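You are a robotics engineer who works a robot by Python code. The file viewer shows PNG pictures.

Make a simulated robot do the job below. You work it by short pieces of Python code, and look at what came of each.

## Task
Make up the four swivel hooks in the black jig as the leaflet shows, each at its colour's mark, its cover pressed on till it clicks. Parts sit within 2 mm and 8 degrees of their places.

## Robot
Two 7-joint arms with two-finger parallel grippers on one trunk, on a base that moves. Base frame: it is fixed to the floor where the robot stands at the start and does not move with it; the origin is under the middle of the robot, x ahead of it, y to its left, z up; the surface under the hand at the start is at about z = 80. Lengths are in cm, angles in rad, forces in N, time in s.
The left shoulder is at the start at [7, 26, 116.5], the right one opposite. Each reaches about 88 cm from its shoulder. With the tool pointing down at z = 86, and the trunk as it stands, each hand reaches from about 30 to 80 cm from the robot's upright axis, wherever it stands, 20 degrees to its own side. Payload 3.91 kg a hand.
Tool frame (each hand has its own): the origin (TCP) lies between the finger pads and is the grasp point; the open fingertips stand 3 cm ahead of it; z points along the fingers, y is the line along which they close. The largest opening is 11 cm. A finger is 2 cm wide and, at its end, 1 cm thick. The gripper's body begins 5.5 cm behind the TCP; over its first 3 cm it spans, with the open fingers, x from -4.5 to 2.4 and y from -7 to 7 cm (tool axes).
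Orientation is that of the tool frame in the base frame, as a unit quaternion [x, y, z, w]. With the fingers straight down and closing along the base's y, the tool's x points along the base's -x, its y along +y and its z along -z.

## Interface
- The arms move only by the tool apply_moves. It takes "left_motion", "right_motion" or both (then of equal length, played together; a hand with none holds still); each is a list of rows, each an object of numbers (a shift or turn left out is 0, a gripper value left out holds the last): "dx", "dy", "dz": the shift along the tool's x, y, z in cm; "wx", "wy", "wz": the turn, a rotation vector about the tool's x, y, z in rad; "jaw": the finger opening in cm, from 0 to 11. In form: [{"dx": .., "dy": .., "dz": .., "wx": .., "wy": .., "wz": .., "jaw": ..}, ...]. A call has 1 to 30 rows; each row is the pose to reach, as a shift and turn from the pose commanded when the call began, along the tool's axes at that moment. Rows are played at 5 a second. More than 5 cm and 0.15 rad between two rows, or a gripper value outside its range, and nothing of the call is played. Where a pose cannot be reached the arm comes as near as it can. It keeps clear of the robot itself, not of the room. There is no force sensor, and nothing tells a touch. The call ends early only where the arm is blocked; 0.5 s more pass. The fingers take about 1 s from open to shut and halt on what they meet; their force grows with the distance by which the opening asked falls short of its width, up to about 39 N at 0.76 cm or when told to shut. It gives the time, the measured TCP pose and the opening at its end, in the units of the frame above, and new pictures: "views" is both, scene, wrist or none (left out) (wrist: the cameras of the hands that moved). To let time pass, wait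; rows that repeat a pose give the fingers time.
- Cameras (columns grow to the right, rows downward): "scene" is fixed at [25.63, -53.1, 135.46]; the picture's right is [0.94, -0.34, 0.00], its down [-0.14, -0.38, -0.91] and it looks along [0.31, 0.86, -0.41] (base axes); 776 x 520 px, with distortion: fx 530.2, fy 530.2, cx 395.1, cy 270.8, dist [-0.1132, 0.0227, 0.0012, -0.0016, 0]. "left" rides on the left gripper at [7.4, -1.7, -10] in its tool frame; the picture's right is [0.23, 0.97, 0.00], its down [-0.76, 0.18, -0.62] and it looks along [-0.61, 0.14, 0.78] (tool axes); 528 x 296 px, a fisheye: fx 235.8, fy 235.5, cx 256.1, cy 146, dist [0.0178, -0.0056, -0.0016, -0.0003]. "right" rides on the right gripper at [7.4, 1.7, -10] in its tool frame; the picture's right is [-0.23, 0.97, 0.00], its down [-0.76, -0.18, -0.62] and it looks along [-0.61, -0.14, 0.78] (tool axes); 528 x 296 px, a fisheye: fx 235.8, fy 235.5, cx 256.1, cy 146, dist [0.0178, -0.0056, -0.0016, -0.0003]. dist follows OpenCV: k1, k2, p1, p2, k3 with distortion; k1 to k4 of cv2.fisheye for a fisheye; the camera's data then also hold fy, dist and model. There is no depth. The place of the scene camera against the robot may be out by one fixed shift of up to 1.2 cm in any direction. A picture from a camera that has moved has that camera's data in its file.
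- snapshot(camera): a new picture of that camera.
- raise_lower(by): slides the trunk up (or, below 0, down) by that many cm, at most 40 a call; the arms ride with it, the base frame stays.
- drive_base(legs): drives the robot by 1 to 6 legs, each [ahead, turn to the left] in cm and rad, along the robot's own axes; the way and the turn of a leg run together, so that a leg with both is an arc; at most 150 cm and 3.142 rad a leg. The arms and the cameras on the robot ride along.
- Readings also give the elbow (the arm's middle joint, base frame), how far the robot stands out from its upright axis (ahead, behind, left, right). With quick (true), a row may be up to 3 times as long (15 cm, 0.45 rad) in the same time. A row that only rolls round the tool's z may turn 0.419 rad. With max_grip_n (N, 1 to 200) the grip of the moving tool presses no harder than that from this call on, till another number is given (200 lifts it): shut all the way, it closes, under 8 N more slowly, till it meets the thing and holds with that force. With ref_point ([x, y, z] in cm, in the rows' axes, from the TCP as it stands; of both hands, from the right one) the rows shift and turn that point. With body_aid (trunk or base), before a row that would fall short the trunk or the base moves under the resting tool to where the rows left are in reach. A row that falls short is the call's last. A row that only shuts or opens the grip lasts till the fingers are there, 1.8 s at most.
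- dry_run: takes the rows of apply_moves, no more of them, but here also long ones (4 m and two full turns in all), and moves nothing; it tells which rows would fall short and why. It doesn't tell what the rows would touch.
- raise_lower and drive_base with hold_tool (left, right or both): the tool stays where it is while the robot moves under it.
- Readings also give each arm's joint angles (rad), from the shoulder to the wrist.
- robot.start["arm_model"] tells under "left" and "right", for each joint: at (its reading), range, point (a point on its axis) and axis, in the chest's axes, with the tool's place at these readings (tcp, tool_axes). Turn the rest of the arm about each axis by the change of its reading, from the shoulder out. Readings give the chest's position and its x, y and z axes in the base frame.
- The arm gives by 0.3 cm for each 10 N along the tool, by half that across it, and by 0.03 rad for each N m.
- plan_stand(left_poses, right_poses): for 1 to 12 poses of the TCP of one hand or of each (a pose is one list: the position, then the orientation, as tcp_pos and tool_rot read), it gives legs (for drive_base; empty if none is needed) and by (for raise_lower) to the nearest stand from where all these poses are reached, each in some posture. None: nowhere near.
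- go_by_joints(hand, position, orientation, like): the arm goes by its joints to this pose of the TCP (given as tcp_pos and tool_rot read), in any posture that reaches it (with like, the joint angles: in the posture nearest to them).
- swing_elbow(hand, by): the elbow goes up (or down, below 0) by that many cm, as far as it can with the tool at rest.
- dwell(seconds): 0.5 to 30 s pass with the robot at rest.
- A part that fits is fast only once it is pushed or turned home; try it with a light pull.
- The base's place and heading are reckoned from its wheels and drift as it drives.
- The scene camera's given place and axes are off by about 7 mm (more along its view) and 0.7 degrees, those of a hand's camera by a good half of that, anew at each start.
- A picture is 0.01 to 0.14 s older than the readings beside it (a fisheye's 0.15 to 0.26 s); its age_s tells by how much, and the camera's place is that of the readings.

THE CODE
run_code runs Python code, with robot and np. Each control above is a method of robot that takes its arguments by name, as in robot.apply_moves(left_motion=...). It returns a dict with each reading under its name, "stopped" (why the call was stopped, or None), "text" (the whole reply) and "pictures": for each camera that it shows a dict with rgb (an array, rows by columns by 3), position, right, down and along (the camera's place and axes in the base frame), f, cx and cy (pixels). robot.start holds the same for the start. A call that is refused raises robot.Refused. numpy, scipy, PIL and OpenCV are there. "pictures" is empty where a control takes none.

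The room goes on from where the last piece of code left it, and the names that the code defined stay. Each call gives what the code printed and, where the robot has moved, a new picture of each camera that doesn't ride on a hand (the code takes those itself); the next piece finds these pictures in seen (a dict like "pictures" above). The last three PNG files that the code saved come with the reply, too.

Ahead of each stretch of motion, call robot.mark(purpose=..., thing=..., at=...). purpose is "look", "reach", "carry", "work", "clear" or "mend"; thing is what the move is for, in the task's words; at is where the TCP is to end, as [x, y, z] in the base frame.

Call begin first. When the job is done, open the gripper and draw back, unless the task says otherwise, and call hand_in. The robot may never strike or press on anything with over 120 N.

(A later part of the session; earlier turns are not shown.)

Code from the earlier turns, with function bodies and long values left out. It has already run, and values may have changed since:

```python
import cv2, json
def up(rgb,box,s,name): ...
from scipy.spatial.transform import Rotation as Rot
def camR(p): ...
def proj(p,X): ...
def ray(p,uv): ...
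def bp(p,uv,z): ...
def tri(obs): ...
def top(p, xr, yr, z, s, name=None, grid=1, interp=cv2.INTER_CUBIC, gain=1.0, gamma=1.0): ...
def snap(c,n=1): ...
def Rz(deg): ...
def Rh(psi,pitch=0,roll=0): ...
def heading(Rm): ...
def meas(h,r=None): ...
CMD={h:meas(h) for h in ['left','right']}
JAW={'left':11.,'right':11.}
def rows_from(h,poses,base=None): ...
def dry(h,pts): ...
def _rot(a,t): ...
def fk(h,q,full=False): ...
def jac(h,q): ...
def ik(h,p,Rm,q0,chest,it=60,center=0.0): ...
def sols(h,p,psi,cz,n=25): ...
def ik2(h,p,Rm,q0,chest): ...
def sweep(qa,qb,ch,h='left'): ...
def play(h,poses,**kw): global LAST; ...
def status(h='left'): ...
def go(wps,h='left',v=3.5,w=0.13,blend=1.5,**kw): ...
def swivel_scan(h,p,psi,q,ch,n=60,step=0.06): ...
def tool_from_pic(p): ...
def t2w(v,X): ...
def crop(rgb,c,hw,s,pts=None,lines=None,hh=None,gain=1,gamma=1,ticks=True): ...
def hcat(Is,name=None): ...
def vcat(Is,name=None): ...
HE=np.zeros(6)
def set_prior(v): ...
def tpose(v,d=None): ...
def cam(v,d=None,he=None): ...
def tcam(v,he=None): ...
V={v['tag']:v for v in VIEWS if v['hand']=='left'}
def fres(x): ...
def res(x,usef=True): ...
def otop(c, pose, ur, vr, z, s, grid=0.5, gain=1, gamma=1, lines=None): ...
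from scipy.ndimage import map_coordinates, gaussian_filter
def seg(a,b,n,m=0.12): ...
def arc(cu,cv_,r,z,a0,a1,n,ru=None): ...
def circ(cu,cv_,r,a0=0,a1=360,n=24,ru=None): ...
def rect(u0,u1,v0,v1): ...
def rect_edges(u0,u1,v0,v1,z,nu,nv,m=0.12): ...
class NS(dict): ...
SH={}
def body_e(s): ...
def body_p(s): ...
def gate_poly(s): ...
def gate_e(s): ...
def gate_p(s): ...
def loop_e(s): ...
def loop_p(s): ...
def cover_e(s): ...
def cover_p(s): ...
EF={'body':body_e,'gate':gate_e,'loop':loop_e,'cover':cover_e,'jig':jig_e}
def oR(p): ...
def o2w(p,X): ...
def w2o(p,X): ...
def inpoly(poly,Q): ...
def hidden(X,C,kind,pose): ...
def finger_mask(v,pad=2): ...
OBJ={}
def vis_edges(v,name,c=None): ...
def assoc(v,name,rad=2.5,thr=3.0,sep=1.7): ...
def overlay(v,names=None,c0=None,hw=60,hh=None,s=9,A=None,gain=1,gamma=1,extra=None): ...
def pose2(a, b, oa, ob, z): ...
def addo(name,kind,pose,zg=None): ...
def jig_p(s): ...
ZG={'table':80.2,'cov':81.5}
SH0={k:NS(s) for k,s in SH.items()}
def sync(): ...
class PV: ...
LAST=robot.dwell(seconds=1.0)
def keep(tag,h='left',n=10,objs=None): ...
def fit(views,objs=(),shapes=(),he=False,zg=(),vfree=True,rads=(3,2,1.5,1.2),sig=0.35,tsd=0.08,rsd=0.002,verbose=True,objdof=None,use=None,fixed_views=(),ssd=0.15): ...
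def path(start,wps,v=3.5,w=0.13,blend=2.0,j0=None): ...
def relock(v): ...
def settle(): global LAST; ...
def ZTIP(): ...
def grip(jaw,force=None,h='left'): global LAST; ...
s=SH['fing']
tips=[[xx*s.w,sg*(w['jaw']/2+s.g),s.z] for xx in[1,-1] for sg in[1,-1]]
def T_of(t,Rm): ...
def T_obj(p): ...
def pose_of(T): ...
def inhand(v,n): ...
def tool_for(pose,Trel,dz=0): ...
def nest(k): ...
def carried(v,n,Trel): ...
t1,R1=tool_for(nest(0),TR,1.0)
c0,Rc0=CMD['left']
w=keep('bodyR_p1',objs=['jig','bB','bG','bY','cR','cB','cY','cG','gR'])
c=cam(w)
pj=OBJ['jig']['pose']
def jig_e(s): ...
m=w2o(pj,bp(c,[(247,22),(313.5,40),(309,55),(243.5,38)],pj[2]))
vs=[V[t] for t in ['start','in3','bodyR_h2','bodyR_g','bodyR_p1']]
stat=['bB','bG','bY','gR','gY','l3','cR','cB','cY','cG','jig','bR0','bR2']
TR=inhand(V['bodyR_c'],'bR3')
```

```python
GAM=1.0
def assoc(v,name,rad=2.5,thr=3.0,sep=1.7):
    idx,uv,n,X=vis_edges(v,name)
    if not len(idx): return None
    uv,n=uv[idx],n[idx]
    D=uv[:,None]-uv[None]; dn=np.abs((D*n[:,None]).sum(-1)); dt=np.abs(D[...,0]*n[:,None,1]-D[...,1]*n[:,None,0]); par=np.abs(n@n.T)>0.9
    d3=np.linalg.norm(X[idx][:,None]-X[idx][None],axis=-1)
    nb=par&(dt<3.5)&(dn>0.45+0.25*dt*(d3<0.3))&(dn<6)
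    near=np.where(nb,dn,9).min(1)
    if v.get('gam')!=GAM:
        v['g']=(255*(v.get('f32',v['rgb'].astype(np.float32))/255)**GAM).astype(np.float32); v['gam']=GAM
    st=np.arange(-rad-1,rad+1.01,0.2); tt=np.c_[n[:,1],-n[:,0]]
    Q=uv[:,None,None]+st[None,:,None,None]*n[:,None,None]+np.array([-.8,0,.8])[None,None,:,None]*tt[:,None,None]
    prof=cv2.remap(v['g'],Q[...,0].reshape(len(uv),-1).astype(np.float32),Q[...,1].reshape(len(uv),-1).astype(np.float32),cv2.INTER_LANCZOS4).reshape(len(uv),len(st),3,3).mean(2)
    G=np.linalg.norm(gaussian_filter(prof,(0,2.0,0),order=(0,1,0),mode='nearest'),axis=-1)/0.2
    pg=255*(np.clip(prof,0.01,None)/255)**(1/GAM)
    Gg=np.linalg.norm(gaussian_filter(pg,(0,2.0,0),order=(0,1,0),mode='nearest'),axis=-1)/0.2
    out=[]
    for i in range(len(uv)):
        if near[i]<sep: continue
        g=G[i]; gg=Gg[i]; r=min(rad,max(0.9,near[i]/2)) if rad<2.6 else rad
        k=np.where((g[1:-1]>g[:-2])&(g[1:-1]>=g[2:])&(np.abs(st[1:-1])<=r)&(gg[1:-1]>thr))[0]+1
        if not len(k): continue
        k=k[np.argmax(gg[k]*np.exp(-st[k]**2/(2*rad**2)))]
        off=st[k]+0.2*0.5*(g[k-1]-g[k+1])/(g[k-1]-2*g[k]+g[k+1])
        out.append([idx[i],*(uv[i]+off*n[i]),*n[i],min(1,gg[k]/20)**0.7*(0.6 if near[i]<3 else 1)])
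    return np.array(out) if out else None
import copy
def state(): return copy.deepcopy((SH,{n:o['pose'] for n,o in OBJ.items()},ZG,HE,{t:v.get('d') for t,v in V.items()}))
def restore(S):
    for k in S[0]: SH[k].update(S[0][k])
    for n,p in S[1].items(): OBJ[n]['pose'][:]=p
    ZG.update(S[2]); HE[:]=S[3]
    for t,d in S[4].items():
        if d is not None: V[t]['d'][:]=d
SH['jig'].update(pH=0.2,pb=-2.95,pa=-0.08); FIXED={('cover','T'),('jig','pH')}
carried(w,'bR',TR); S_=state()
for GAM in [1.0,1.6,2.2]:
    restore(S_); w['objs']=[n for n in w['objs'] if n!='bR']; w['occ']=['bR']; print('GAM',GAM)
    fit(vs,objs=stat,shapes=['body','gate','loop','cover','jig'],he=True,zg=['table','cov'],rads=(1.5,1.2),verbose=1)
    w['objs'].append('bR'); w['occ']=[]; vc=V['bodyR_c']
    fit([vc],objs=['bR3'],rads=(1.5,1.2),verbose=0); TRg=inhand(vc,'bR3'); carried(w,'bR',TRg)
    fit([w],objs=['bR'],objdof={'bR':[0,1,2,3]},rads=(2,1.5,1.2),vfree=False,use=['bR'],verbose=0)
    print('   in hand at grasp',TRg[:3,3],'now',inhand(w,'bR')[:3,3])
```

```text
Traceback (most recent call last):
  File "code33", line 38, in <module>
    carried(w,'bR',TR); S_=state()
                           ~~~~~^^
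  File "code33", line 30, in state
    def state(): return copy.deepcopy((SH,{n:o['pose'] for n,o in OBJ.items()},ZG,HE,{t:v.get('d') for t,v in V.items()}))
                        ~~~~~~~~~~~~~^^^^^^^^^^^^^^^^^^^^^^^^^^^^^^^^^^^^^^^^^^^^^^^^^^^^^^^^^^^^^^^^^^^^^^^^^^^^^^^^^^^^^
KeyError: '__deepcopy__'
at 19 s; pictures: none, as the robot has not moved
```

```python
def state(): return ({k:dict(s) for k,s in SH.items()},{n:o['pose'].copy() for n,o in OBJ.items()},dict(ZG),HE.copy(),{t:(v['d'].copy() if 'd' in v else None) for t,v in V.items()})
S_=state()
for GAM in [1.0,1.6,2.2]:
    restore(S_); w['objs']=[n for n in w['objs'] if n!='bR']; w['occ']=['bR']; print('GAM',GAM)
    fit(vs,objs=stat,shapes=['body','gate','loop','cover','jig'],he=True,zg=['table','cov'],rads=(1.5,1.2),verbose=1)
    w['objs'].append('bR'); w['occ']=[]; vc=V['bodyR_c']
    fit([vc],objs=['bR3'],rads=(1.5,1.2),verbose=0); TRg=inhand(vc,'bR3'); carried(w,'bR',TRg)
    fit([w],objs=['bR'],objdof={'bR':[0,1,2,3]},rads=(2,1.5,1.2),vfree=False,use=['bR'],verbose=0)
    print('   in hand at grasp',TRg[:3,3],'now',inhand(w,'bR')[:3,3])
```

```text
GAM 1.0
start d [0.01 0.03 0.02] [ 0.04  0.   -0.05] bR0:111,0.19 | bB:101,0.19 | bG:156,0.21 | bY:141,0.19 | gR:58,0.29 | cR:92,0.22 | cB:80,0.26 | jig:319,0.17
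in3 d [0.13 0.1  0.27] [ 0.51 -0.52  0.06] bR0:119,0.23 | bB:104,0.26 | bG:131,0.18 | bY:128,0.16 | l3:35,0.32 | cR:68,0.17 | cB:68,0.23 | cY:55,0.12 | cG:67,0.13 | jig:237,0.22
bodyR_h2 d [-0.07 -0.03 -0.03] [-0.03  0.03  0.06] bR2:178,0.17 | bB:88,0.14 | bG:68,0.17 | bY:81,0.15 | gR:86,0.11 | gY:84,0.16 | l3:116,0.20 | cR:56,0.22 | cB:68,0.16 | jig:17,0.15
bodyR_g d [ 0.05  0.04 -0.02] [-0.04  0.07 -0.02] bR2:168,0.24 | bB:59,0.14 | bG:9,0.10 | bY:62,0.14 | gR:82,0.15 | gY:38,0.18 | l3:36,0.15 | cR:56,0.16 | cB:56,0.15 | jig:52,0.09
bodyR_p1 d [-0.01 -0.04 -0.  ] [-0.   -0.07  0.01] jig:383,0.16 | cR:24,0.15 | cB:44,0.22 | cY:62,0.15 | cG:45,0.14
HE [-0.189 -0.15   0.214] [-0.096 -0.342  0.17 ] sd [0.054 0.031 0.242 0.076 0.105 0.123] {'w': 0.982, 'z': 2.89, 'g': 0.128}
{'table': (80.246, 0.251), 'cov': (81.794, 0.249)}
body {'W': 1.684, 'H': 1.023, 'Hf': 0.191, 'tw': 0.349, 'p1': 0.957, 'p2': 1.15, 'wl': 1.239, 'wr': 1.248, 'sl': 0.283, 'Lb': 3.789, 'si': 1.016, 'uc': 6.021, 'ru': 1.74, 'ri': 1.023, 'ut': 5.622, 'Hh': 0.972}
gate {'H': 0.698, 'ro': 0.51, 'rh': 0.202, 'L': 3.972, 'wt': 0.215, 'l1': 0.494, 'r1': 0.322, 'ta': 0.372, 'tb': 0.619, 'tc': 1.289, 'td': 1.37, 'tv': 1.845}
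loop {'H': 0.592, 'a': 0.827, 'b': 2.328, 'ai': 0.572, 'bi': 2.043, 'cw': 0.674, 'cl': 1.308, 'hl': 2.326, 'rh': 0.315}
cover {'W': 1.709, 'L': 3.787, 'T': 0.15, 'u1': 2.093, 'v1': 0.637, 'u2': 1.998, 'v2': -0.593, 'r': 0.222}
jig {'T': 0.855, 'u0': -4.842, 'u1': 8.418, 'v0': 4.056, 'v1': -26.916, 'pit': 7.641, 'ri': 1.786, 'ro': 2.275, 'ra': -0.042, 'rb': 1.49, 'rH': 0.558, 'sa': 3.858, 'sb': 4.865, 'sw': 0.457, 'sH': 0.244, 'pa': -0.076, 'pb': -2.944, 'pw': 2.751, 'pH': 0.2, 'sv': 0.38, 'ma': -4.354, 'mb': -3.336, 'mw': 2.021}
   in hand at grasp [0.71 0.03 3.26] now [0.82 0.01 3.09]
GAM 1.6
start d [0.   0.03 0.01] [ 0.05  0.01 -0.05] bR0:113,0.17 | bB:101,0.25 | bG:154,0.20 | bY:139,0.25 | gR:56,0.19 | cR:92,0.21 | cB:80,0.26 | jig:324,0.18
in3 d [0.12 0.11 0.27] [ 0.5  -0.55  0.06] bR0:119,0.21 | bB:104,0.25 | bG:129,0.15 | bY:125,0.15 | l3:35,0.39 | cR:68,0.19 | cB:68,0.26 | cY:55,0.13 | cG:68,0.09 | jig:236,0.24
bodyR_h2 d [-0.06 -0.03 -0.02] [-0.03  0.02  0.06] bR2:176,0.17 | bB:88,0.14 | bG:70,0.17 | bY:85,0.13 | gR:86,0.13 | gY:82,0.20 | l3:114,0.19 | cR:56,0.17 | cB:68,0.14 | cG:21,0.55 | jig:17,0.16
bodyR_g d [ 0.06  0.03 -0.01] [-0.04  0.07 -0.02] bR2:170,0.24 | bB:60,0.17 | bG:9,0.09 | bY:62,0.08 | gR:85,0.15 | gY:36,0.16 | l3:36,0.14 | cR:56,0.17 | cB:56,0.16 | jig:52,0.11
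bodyR_p1 d [-0.01 -0.04 -0.  ] [-0.01 -0.07 -0.  ] jig:390,0.16 | cR:24,0.10 | cB:44,0.20 | cY:68,0.12 | cG:48,0.12
HE [-0.181 -0.146  0.215] [-0.084 -0.374  0.178] sd [0.054 0.031 0.242 0.076 0.103 0.123] {'w': 0.982, 'z': 2.889, 'g': 0.129}
{'table': (80.229, 0.251), 'cov': (81.799, 0.249)}
body {'W': 1.686, 'H': 1.056, 'Hf': 0.248, 'tw': 0.332, 'p1': 0.96, 'p2': 1.15, 'wl': 1.248, 'wr': 1.259, 'sl': 0.29, 'Lb': 3.783, 'si': 1.016, 'uc': 6.046, 'ru': 1.723, 'ri': 1.027, 'ut': 5.625, 'Hh': 1.017}
gate {'H': 0.728, 'ro': 0.509, 'rh': 0.214, 'L': 3.992, 'wt': 0.219, 'l1': 0.494, 'r1': 0.331, 'ta': 0.369, 'tb': 0.624, 'tc': 1.308, 'td': 1.386, 'tv': 1.856}
loop {'H': 0.606, 'a': 0.822, 'b': 2.331, 'ai': 0.579, 'bi': 2.048, 'cw': 0.668, 'cl': 1.308, 'hl': 2.327, 'rh': 0.32}
cover {'W': 1.7, 'L': 3.769, 'T': 0.15, 'u1': 2.083, 'v1': 0.637, 'u2': 1.988, 'v2': -0.594, 'r': 0.235}
jig {'T': 0.886, 'u0': -4.843, 'u1': 8.437, 'v0': 4.058, 'v1': -26.929, 'pit': 7.628, 'ri': 1.783, 'ro': 2.271, 'ra': -0.037, 'rb': 1.478, 'rH': 0.603, 'sa': 3.851, 'sb': 4.858, 'sw': 0.454, 'sH': 0.266, 'pa': -0.081, 'pb': -2.943, 'pw': 2.74, 'pH': 0.2, 'sv': 0.371, 'ma': -4.34, 'mb': -3.342, 'mw': 2.01}
   in hand at grasp [0.72 0.02 3.29] now [0.75 0.01 3.22]
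GAM 2.2
start d [-0.01  0.03  0.01] [ 0.06  0.02 -0.05] bR0:92,0.23 | bB:91,0.28 | bG:132,0.22 | bY:128,0.32 | gR:58,0.19 | cR:92,0.24 | cB:80,0.28 | jig:325,0.22
in3 d [0.11 0.11 0.26] [ 0.51 -0.59  0.06] bR0:118,0.27 | bB:105,0.23 | bG:128,0.17 | bY:128,0.16 | l3:33,0.42 | cR:68,0.20 | cB:68,0.22 | cY:55,0.12 | cG:68,0.09 | jig:234,0.26
bodyR_h2 d [-0.06 -0.03 -0.02] [-0.04 -0.    0.06] bR2:173,0.21 | bB:88,0.14 | bG:70,0.18 | bY:90,0.13 | gR:85,0.15 | gY:80,0.20 | l3:115,0.18 | cR:56,0.13 | cB:68,0.18 | cG:21,0.51 | jig:17,0.15
bodyR_g d [ 0.07  0.03 -0.01] [-0.03  0.07 -0.02] bR2:167,0.23 | bB:60,0.16 | bG:26,0.22 | bY:62,0.13 | gR:85,0.16 | gY:35,0.13 | l3:36,0.15 | cR:56,0.17 | cB:56,0.21 | jig:51,0.16
bodyR_p1 d [-0.01 -0.04 -0.01] [-0.01 -0.06 -0.  ] jig:386,0.18 | cR:25,0.13 | cB:44,0.21 | cY:68,0.10 | cG:46,0.16
HE [-0.174 -0.147  0.217] [-0.088 -0.401  0.18 ] sd [0.054 0.031 0.242 0.076 0.104 0.123] {'w': 0.982, 'z': 2.888, 'g': 0.129}
{'table': (80.219, 0.251), 'cov': (81.802, 0.249)}
body {'W': 1.685, 'H': 1.083, 'Hf': 0.293, 'tw': 0.317, 'p1': 0.962, 'p2': 1.15, 'wl': 1.258, 'wr': 1.265, 'sl': 0.298, 'Lb': 3.776, 'si': 1.02, 'uc': 6.071, 'ru': 1.698, 'ri': 1.029, 'ut': 5.626, 'Hh': 1.052}
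gate {'H': 0.754, 'ro': 0.508, 'rh': 0.224, 'L': 3.999, 'wt': 0.218, 'l1': 0.492, 'r1': 0.331, 'ta': 0.365, 'tb': 0.62, 'tc': 1.315, 'td': 1.404, 'tv': 1.862}
loop {'H': 0.62, 'a': 0.818, 'b': 2.335, 'ai': 0.585, 'bi': 2.06, 'cw': 0.663, 'cl': 1.303, 'hl': 2.327, 'rh': 0.324}
cover {'W': 1.688, 'L': 3.752, 'T': 0.15, 'u1': 2.073, 'v1': 0.634, 'u2': 1.978, 'v2': -0.597, 'r': 0.247}
jig {'T': 0.904, 'u0': -4.846, 'u1': 8.452, 'v0': 4.061, 'v1': -26.928, 'pit': 7.62, 'ri': 1.784, 'ro': 2.261, 'ra': -0.037, 'rb': 1.475, 'rH': 0.619, 'sa': 3.843, 'sb': 4.85, 'sw': 0.453, 'sH': 0.283, 'pa': -0.084, 'pb': -2.941, 'pw': 2.733, 'pH': 0.2, 'sv': 0.372, 'ma': -4.328, 'mb': -3.346, 'mw': 1.999}
   in hand at grasp [0.72 0.01 3.3 ] now [0.7  0.01 3.31]
at 19 s; pictures: none, as the robot has not moved
```

```python
GAM=2.1
def nest(k):
    pj=OBJ['jig']['pose']; s=SH['jig']; return np.array([*o2w(pj,[(s.pa+s.sa-SH['body'].Lb)/2,-k*s.pit,0]),pj[3],0,0])
TR=TRg; carried(w,'bR',TR); print('in nest',w2o(nest(0),OBJ['bR']['pose'][:3]),OBJ['bR']['pose'][3]-nest(0)[3])
relock(w)
t1,R1=tool_for(nest(0),TR,0.2)
go([(t1+[0,0,0.55],R1,None,0.4),(t1,R1,None,0.35)]); settle()
w=keep('bodyR_p2',objs=['jig','bB','bG','bY','cR','cB','cY','cG','gR']); w['occ']=['bR']; carried(w,'bR',TR)
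fit([w],rads=(3,2,1.2),tsd=0.15); carried(w,'bR',TR); print('in nest (carried)',w2o(nest(0),OBJ['bR']['pose'][:3]),OBJ['bR']['pose'][3:]-nest(0)[3:])
w['objs'].append('bR'); w['occ']=[]
fit([w],objs=['bR'],objdof={'bR':[0,1,2,3]},rads=(2,1.2),vfree=False,use=['bR'])
print(tpose(w)[0]-CMD['left'][0],'in nest',w2o(nest(0),OBJ['bR']['pose'][:3]),OBJ['bR']['pose'][3]-nest(0)[3])
overlay(w,c0=(215,115),hw=105,hh=80,s=7,gamma=0.7).save('z2.png')
```

```text
in nest [-0.14 -0.06  0.85] 0.37948778705448305
relock [-0.12  0.   -0.01] [-0.03 -0.07  0.26]
t 19.6 tcp [34.4  34.88 84.75] head 15.63 meas-cmd [-0.06  0.01  0.13] rot [ 0.48 -0.24 -0.02] jaw 3.35 q [ 0.63  0.89 -1.37  1.74 -1.05 -0.63  2.46] chest [0.06, 0.05, 141.85]
bodyR_p2 d [-0.    0.07 -0.03] [ 0.03 -0.04  0.03] jig:349,0.18 | cR:26,0.21 | cB:44,0.19 | cY:68,0.13 | cG:48,0.24
in nest (carried) [-0.01  0.03  0.17] [-0.15  0.28 -0.23]
bodyR_p2 d [-0.    0.07 -0.03] [ 0.03 -0.04  0.03] bR:121,0.30
bR [33.662 34.643 81.442 15.132  0.282 -0.233] sd [0.021 0.022 0.037 0.224 0.    0.   ]
[-0.03  0.01 -0.02] in nest [-0.11 -0.    0.32] -0.13593797086450898
at 20 s; pictures: scene, z2.png
```

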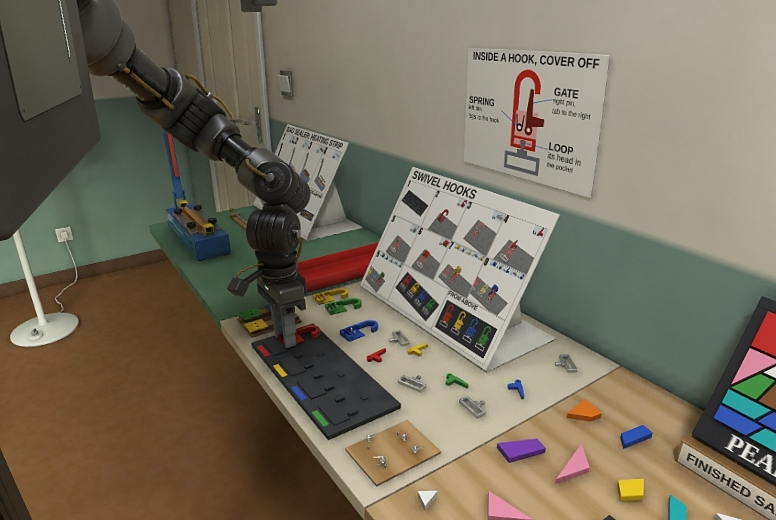

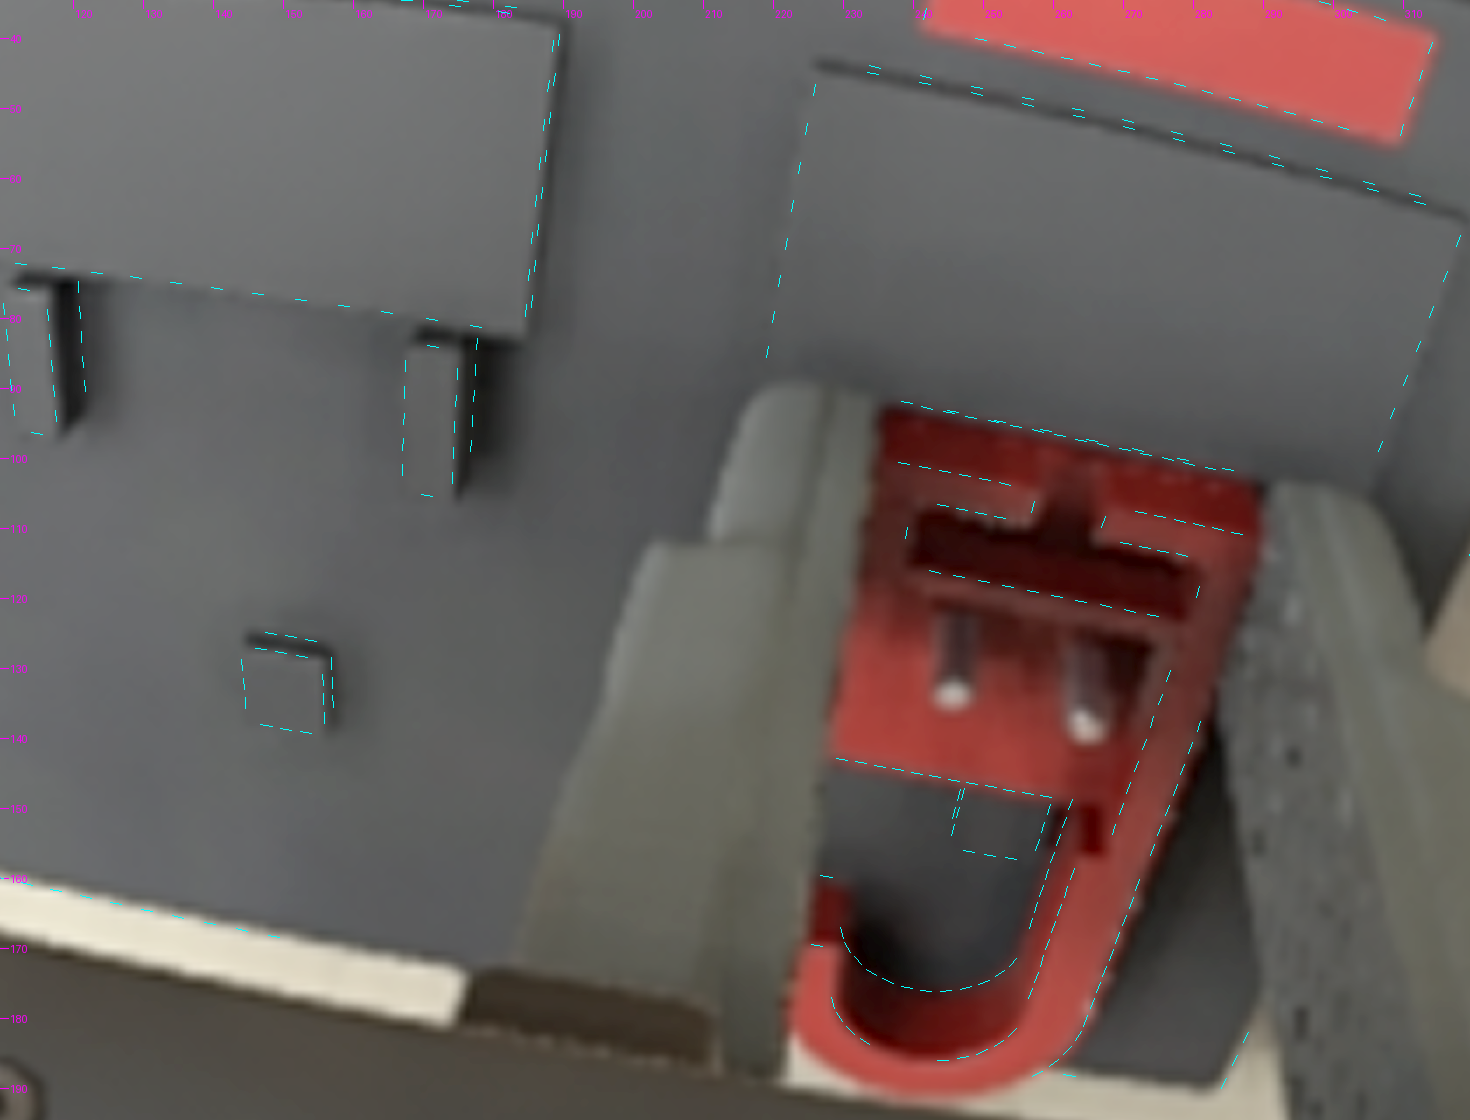

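```python
c0,Rc0=CMD['left']
play('left',[(c0+[0,0,-0.1],Rc0,None)]); status()
robot.mark(purpose='clear',thing='red hook body',at=(c0+[0,0,-0.1]).tolist())
grip(5.4); settle()
w=keep('bodyR_r',objs=['jig','bB','bG','bY','cR','cB','cY','cG','gR']); w['occ']=['bR']; OBJ['bR']['pose']=nest(0)
fit([w],rads=(3,2,1.2),tsd=0.15); w['objs'].append('bR'); w['occ']=[]
print(tpose(w)[0]-CMD['left'][0])
fit([w],objs=['bR'],objdof={'bR':[0,1,2,3,4,5]},rads=(3,2,1.2),vfree=False,use=['bR'])
print('in nest',w2o(nest(0),OBJ['bR']['pose'][:3]),OBJ['bR']['pose'][3:]-nest(0)[3:])
overlay(w,c0=(245,130),hw=75,hh=65,s=9,gamma=0.7).save('z2.png')
```

```text
t 20.5 tcp [34.37 34.85 84.6 ] head 15.51 meas-cmd [-0.09 -0.02  0.08] rot [ 0.36 -0.15 -0.14] jaw 3.35 q [ 0.63  0.89 -1.37  1.74 -1.04 -0.63  2.45] chest [0.04, 0.04, 141.85]
t 21.3 tcp [34.52 34.98 84.58] head 15.51 meas-cmd [0.06 0.11 0.06] rot [ 0.32  0.08 -0.14] jaw 5.46 q [ 0.62  0.89 -1.37  1.73 -1.04 -0.63  2.44] chest [0.11, 0.03, 141.84]
bodyR_r d [-0.02 -0.09 -0.07] [ 0.03 -0.   -0.1 ] jig:362,0.20 | cR:7,0.14 | cB:41,0.22 | cY:68,0.13 | cG:47,0.19
[-0.03  0.02 -0.04]
bodyR_r d [-0.02 -0.09 -0.07] [ 0.03 -0.   -0.1 ] bR:157,0.31
bR [33.698 34.679 81.181 15.019  0.272 -0.103] sd [0.029 0.016 0.049 0.141 0.532 0.272]
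in nest [-0.07  0.02  0.06] [-0.25  0.27 -0.1 ]
at 22 s; pictures: scene, z2.png
```

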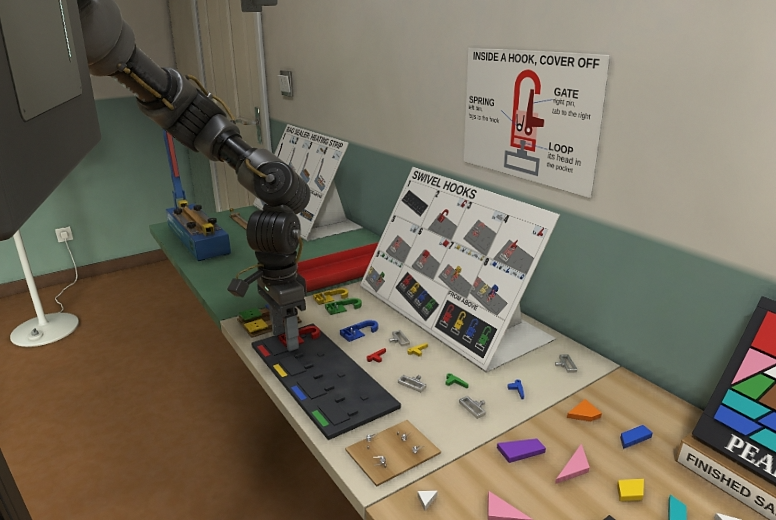

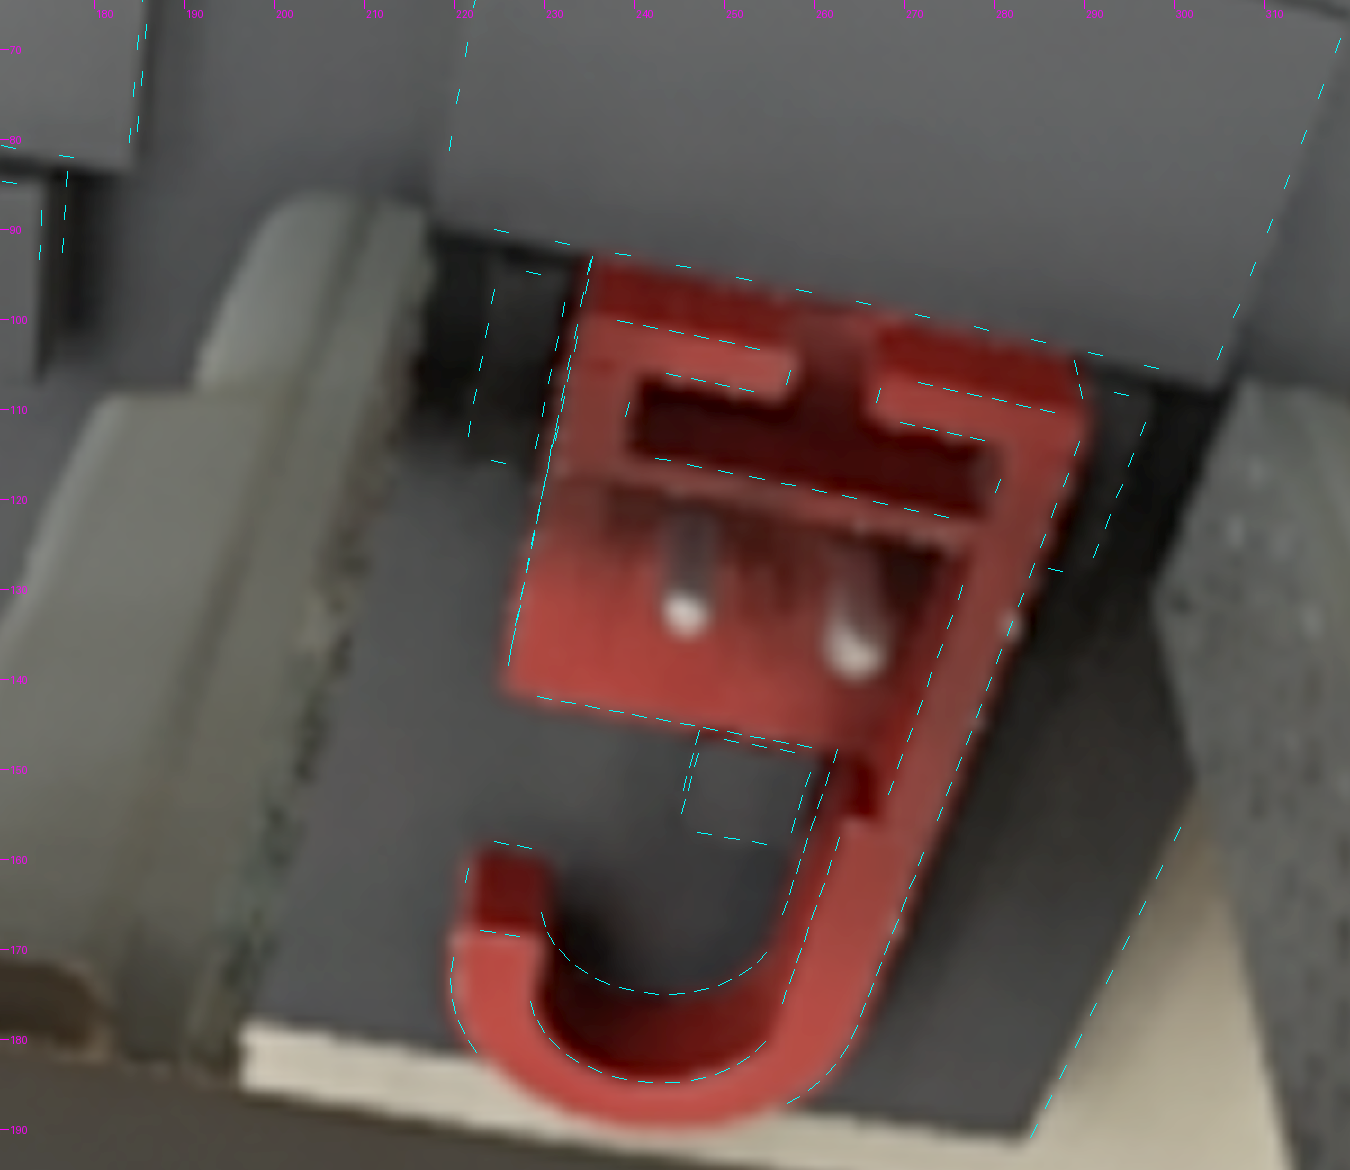

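```python
ZG['jigtop']=OBJ['jig']['pose'][2]
def sync():
    zj=ZG['table']+SH['jig'].T
    for o in OBJ.values():
        if o['zg'] in('jig','nest'): o['pose'][2]=zj
        elif o['zg'] in ZG: o['pose'][2]=ZG[o['zg']]
OBJ['bR']['zg']='nest'; OBJ['bR']['pose'][4:]=0; sync()
fit([w],objs=['bR'],rads=(1.5,1.2),vfree=False,use=['bR']); print(w2o(nest(0),OBJ['bR']['pose'][:3]))
zt=ZG['table']
hcat([top(cam(V[t]),(48,74),(2,22),zt+0.5,28,None,2) for t in ['start','in3']]+[top(cam(V['bodyR_p1']),(48,74),(2,22),zt+.5,28,None,2)],'z1.png')
```

```text
bodyR_r d [-0.02 -0.09 -0.07] [ 0.03 -0.   -0.1 ] bR:157,0.27
bR [33.733 34.692 81.123 15.129  0.     0.   ] sd [0.007 0.008 0.    0.137 0.    0.   ]
[-0.03  0.03  0.  ]
at 22 s; pictures: z1.png
```

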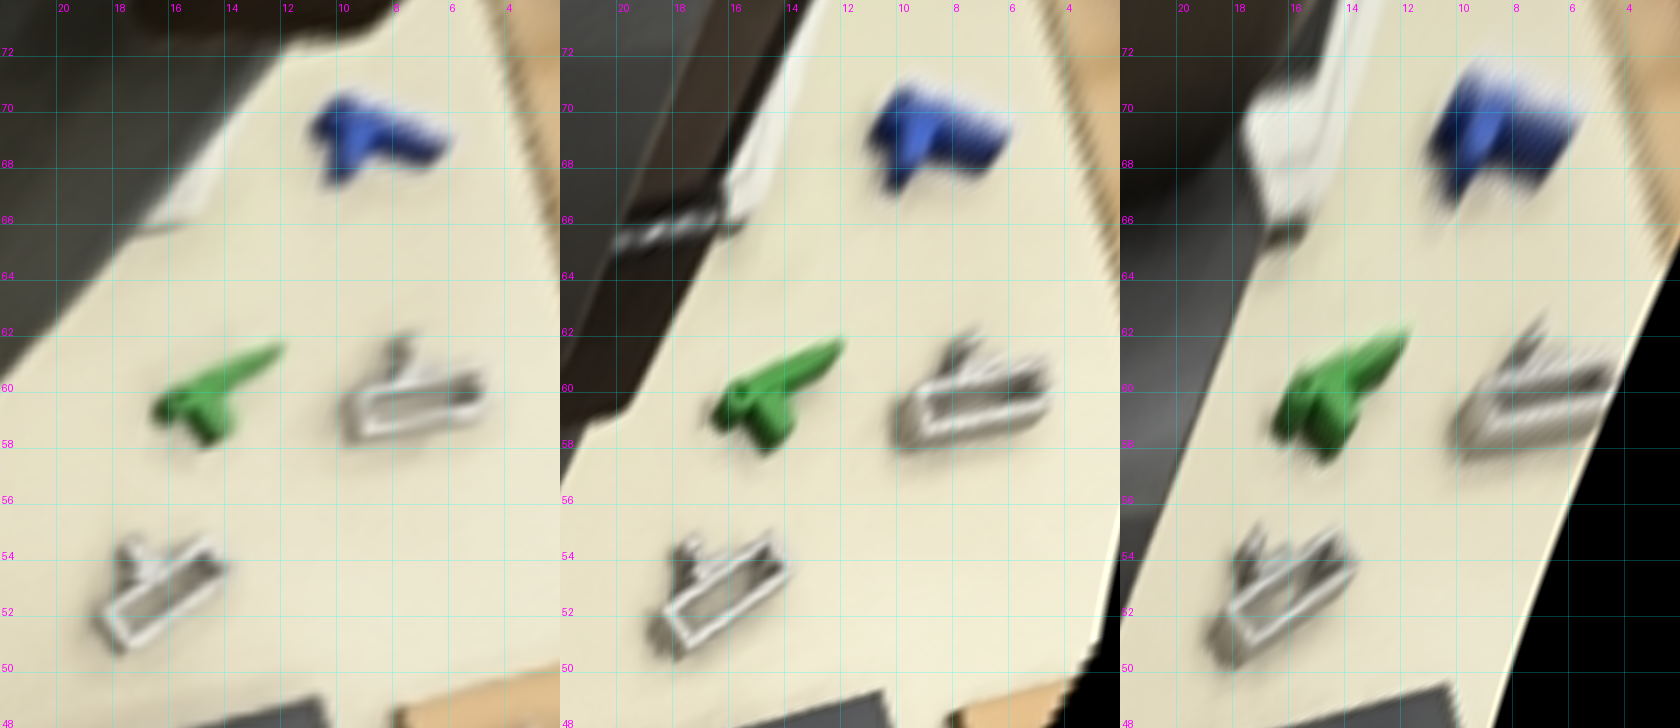

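```python
addo('l1','loop',[52.85,16.1,zt,36],'table'); addo('l2','loop',[59.6,7.0,zt,11],'table')
addo('gG','gate',[59.8,15.7,zt,-62],'table'); addo('gB','gate',[70.2,9.6,zt,-107],'table')
def check(wps,h='left'):
    r=dry(h,[(a[0],a[1]) for a in wps]); 
    if r!='every row is in reach': print('DRY:',r)
    return r=='every row is in reach'
relock(w); c0,Rc0=CMD['left']
G=np.array([52.85,16.1,zt+ZTIP()+1.8])
wps=[(c0+[0,0,2.6],Rc0,None,1.8),(G+[0,0,1.5],36,6.0,3.8),(G,36,None,1.5)]
if check(wps):
    robot.mark(purpose='reach',thing='loop for the red hook',at=G.tolist())
    go(wps); settle()
    w=keep('l1_h',objs=['jig','l1','l2','gG','gR','gY','l3','gB'])
    overlay(w,c0=(250,95),hw=230,hh=95,s=4).save('z2.png')
```

```text
relock [-0.03  0.02 -0.04] [ 0.31 -0.23 -0.18]
t 24.4 tcp [52.91 16.16 84.97] head 36.00 meas-cmd [0.06 0.06 0.06] rot [-0.07  0.22  0.  ] jaw 5.96 q [ 0.9   0.23 -1.32  0.93 -1.2  -0.55  2.71] chest [0.06, 0.12, 142.04]
at 25 s; pictures: scene, z2.png
```

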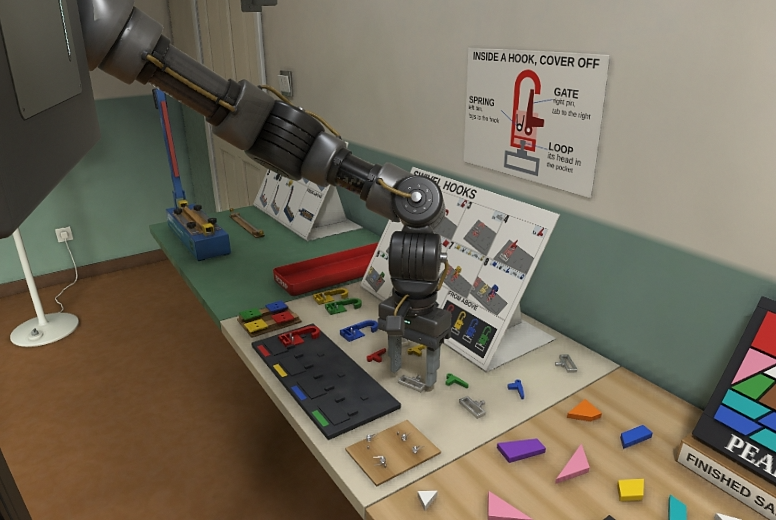

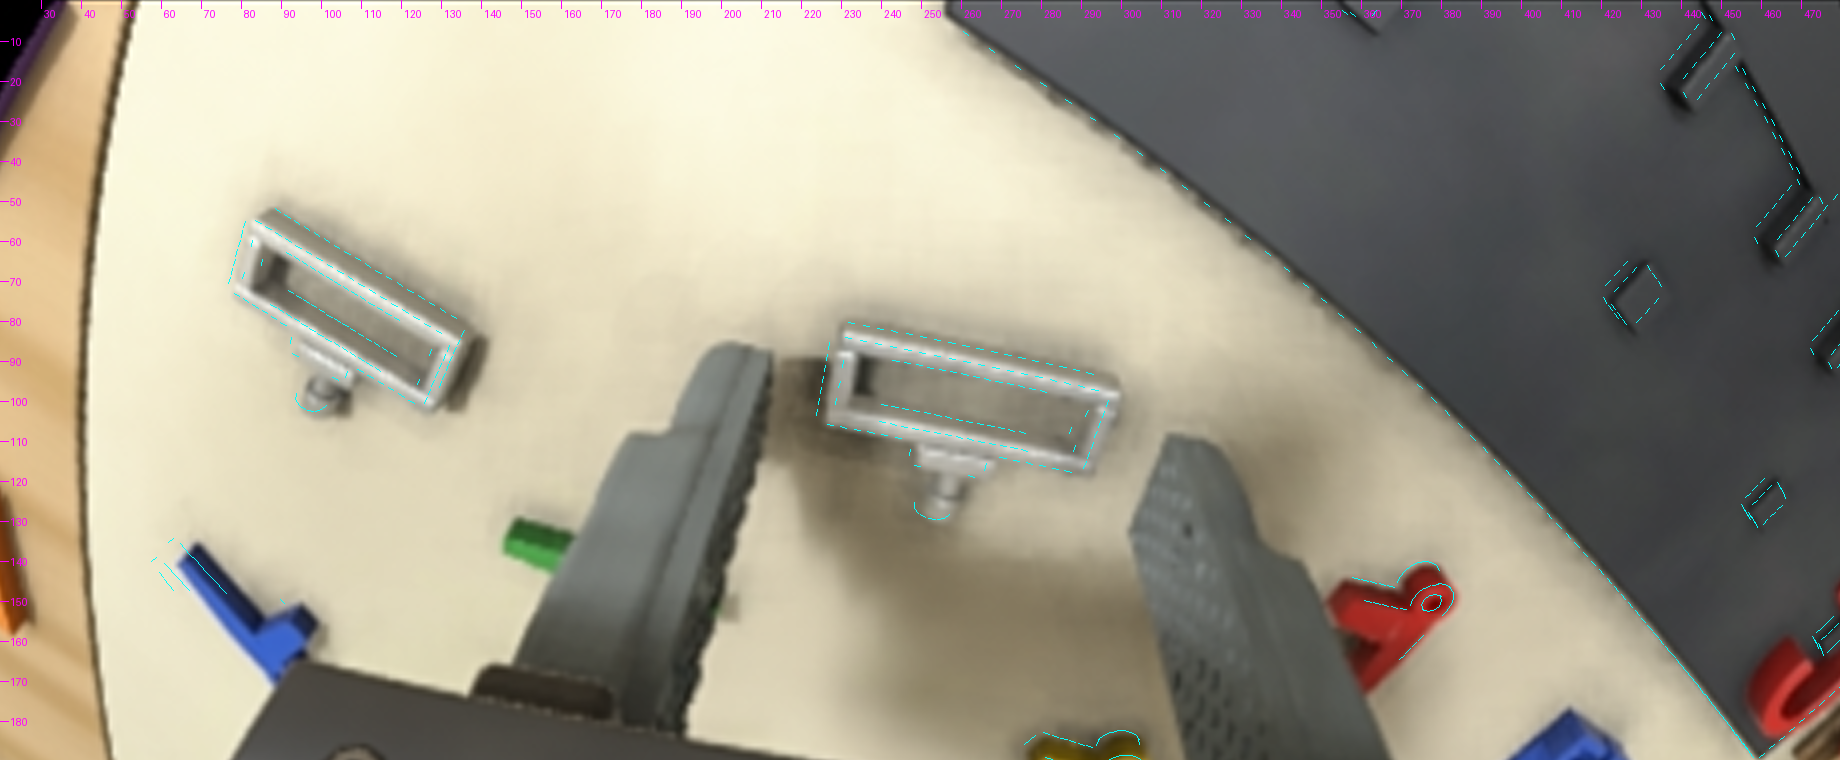

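```python
w['objs']=['jig','gR','gY']; fit([w],rads=(3,2,1.2),tsd=0.1)
def shift_to(v,n,X,uv):
    # slide object n so that its point X is seen at pixel uv
    o=OBJ[n]['pose']; Xw=o2w(o,X); o[:2]+=(bp(cam(v),uv,Xw[2])-Xw)[:2]
shift_to(w,'l1',[0,0,.6],(261,100.5)); shift_to(w,'l2',[0,0,.6],(105.5,78.5))
w['objs']+=['l1','l2']
fit([w],objs=['l1','l2'],rads=(2,1.5,1.2),tsd=0.1)
vcat([overlay(w,['l1'],c0=(261,105),hw=50,hh=30,s=14),crop(w['rgb'],(261,105),50,14,hh=30)],'z1.png')
```

```text
l1_h d [ 0.04 -0.11  0.01] [-0.07 -0.06 -0.01] jig:225,0.22 | gR:42,0.40 | gY:27,0.12
l1_h d [ 0.04 -0.12  0.02] [-0.06 -0.07 -0.01] jig:223,0.22 | gR:42,0.38 | gY:27,0.10 | l1:112,0.43 | l2:119,0.34
l1 [52.736 16.035 80.219 35.571  0.     0.   ] sd [0.014 0.019 0.    0.32  0.    0.   ]
l2 [59.575  7.021 80.219 11.706  0.     0.   ] sd [0.029 0.03  0.    0.34  0.    0.   ]
at 25 s; pictures: z1.png
```

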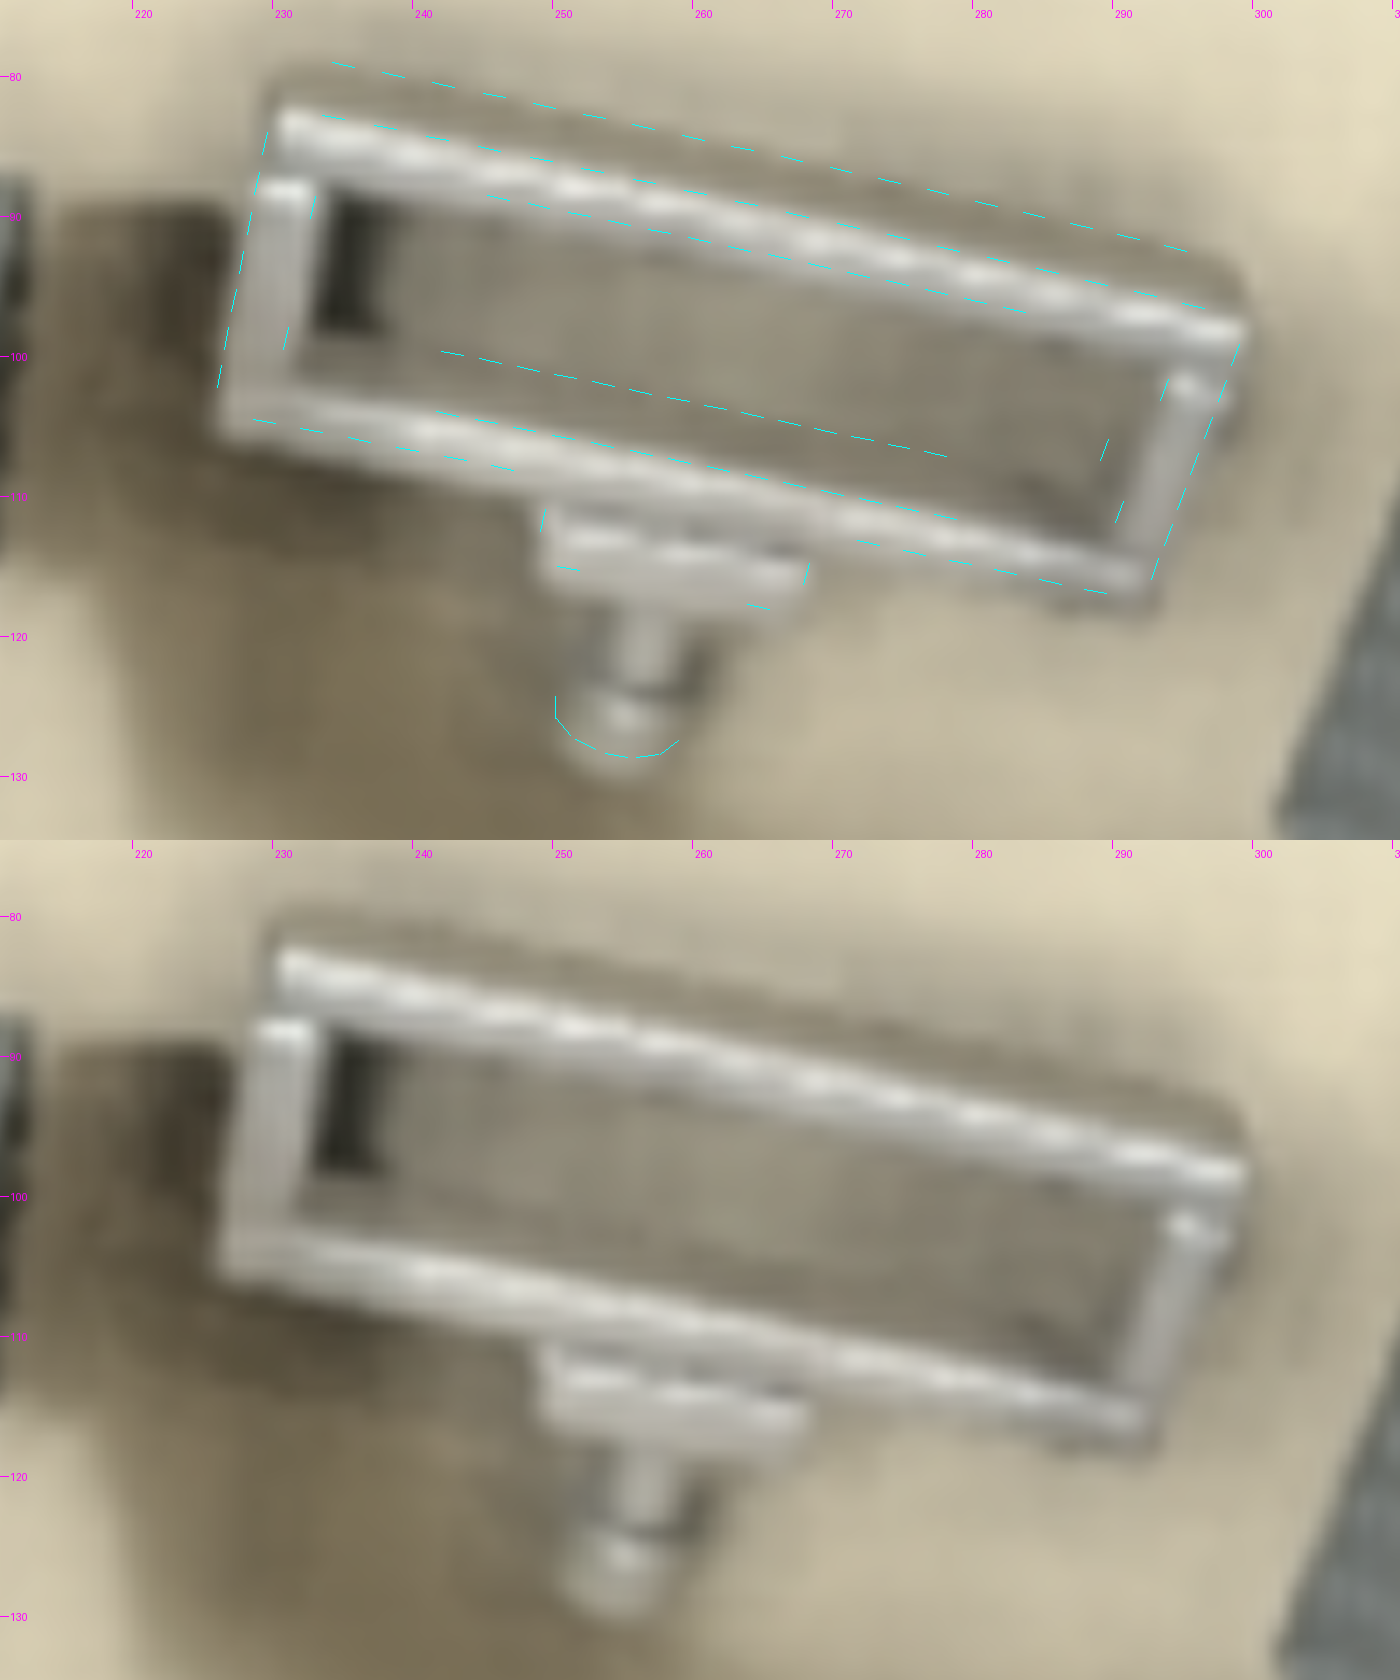

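```python
relock(w); pl_=OBJ['l1']['pose']; G=o2w(pl_,[0.1,0,0.15+ZTIP()])
robot.mark(purpose='reach',thing='loop for the red hook',at=G.tolist())
go([(G,pl_[3],None,0.8)]); grip(0,14); settle()
addo('l1a','loop',pl_,'table'); w['objs']=[('l1a' if n=='l1' else n) for n in w['objs']]
w=keep('l1_c',objs=['jig','gR','gY','l2']); fit([w],rads=(3,2,1.2),tsd=0.1); print(tpose(w)[0]-CMD['left'][0])
w['objs'].append('l1'); fit([w],objs=['l1'],rads=(2,1.5,1.2),vfree=False,use=['l1'])
print(inhand(w,'l1')[:3,3])
vcat([overlay(w,['l1'],c0=(259,118),hw=55,hh=30,s=12),otop(cam(w),OBJ['l1']['pose'],(-1.5,3),(-3,3),0.3,150,grid=0.25)],'z1.png')
```

```text
relock [ 0.1  -0.12  0.  ] [0.07 0.09 0.05]
t 26.2 tcp [52.66 16.22 83.24] head 35.53 meas-cmd [-0.16  0.13 -0.02] rot [ 0.11  0.04 -0.04] jaw 5.96 q [ 0.89  0.21 -1.33  0.87 -1.15 -0.53  2.65] chest [0.06, 0.07, 142.04]
t 27.7 tcp [52.71 16.26 83.19] head 35.53 meas-cmd [-0.11  0.17 -0.07] rot [ 0.07  0.14 -0.04] jaw 4.76 q [ 0.89  0.21 -1.33  0.87 -1.14 -0.53  2.65] chest [0.05, 0.09, 142.04]
l1_c d [ 0.13 -0.03  0.06] [ 0.09 -0.08 -0.01] jig:205,0.31 | gR:60,0.29 | l2:120,0.38
[0.06 0.08 0.01]
l1_c d [ 0.13 -0.03  0.06] [ 0.09 -0.08 -0.01] l1:94,0.42
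l1 [52.743 16.069 80.219 35.506  0.     0.   ] sd [0.01  0.012 0.    0.29  0.    0.   ]
[ 0.17 -0.02  3.05]
at 28 s; pictures: scene, z1.png
```

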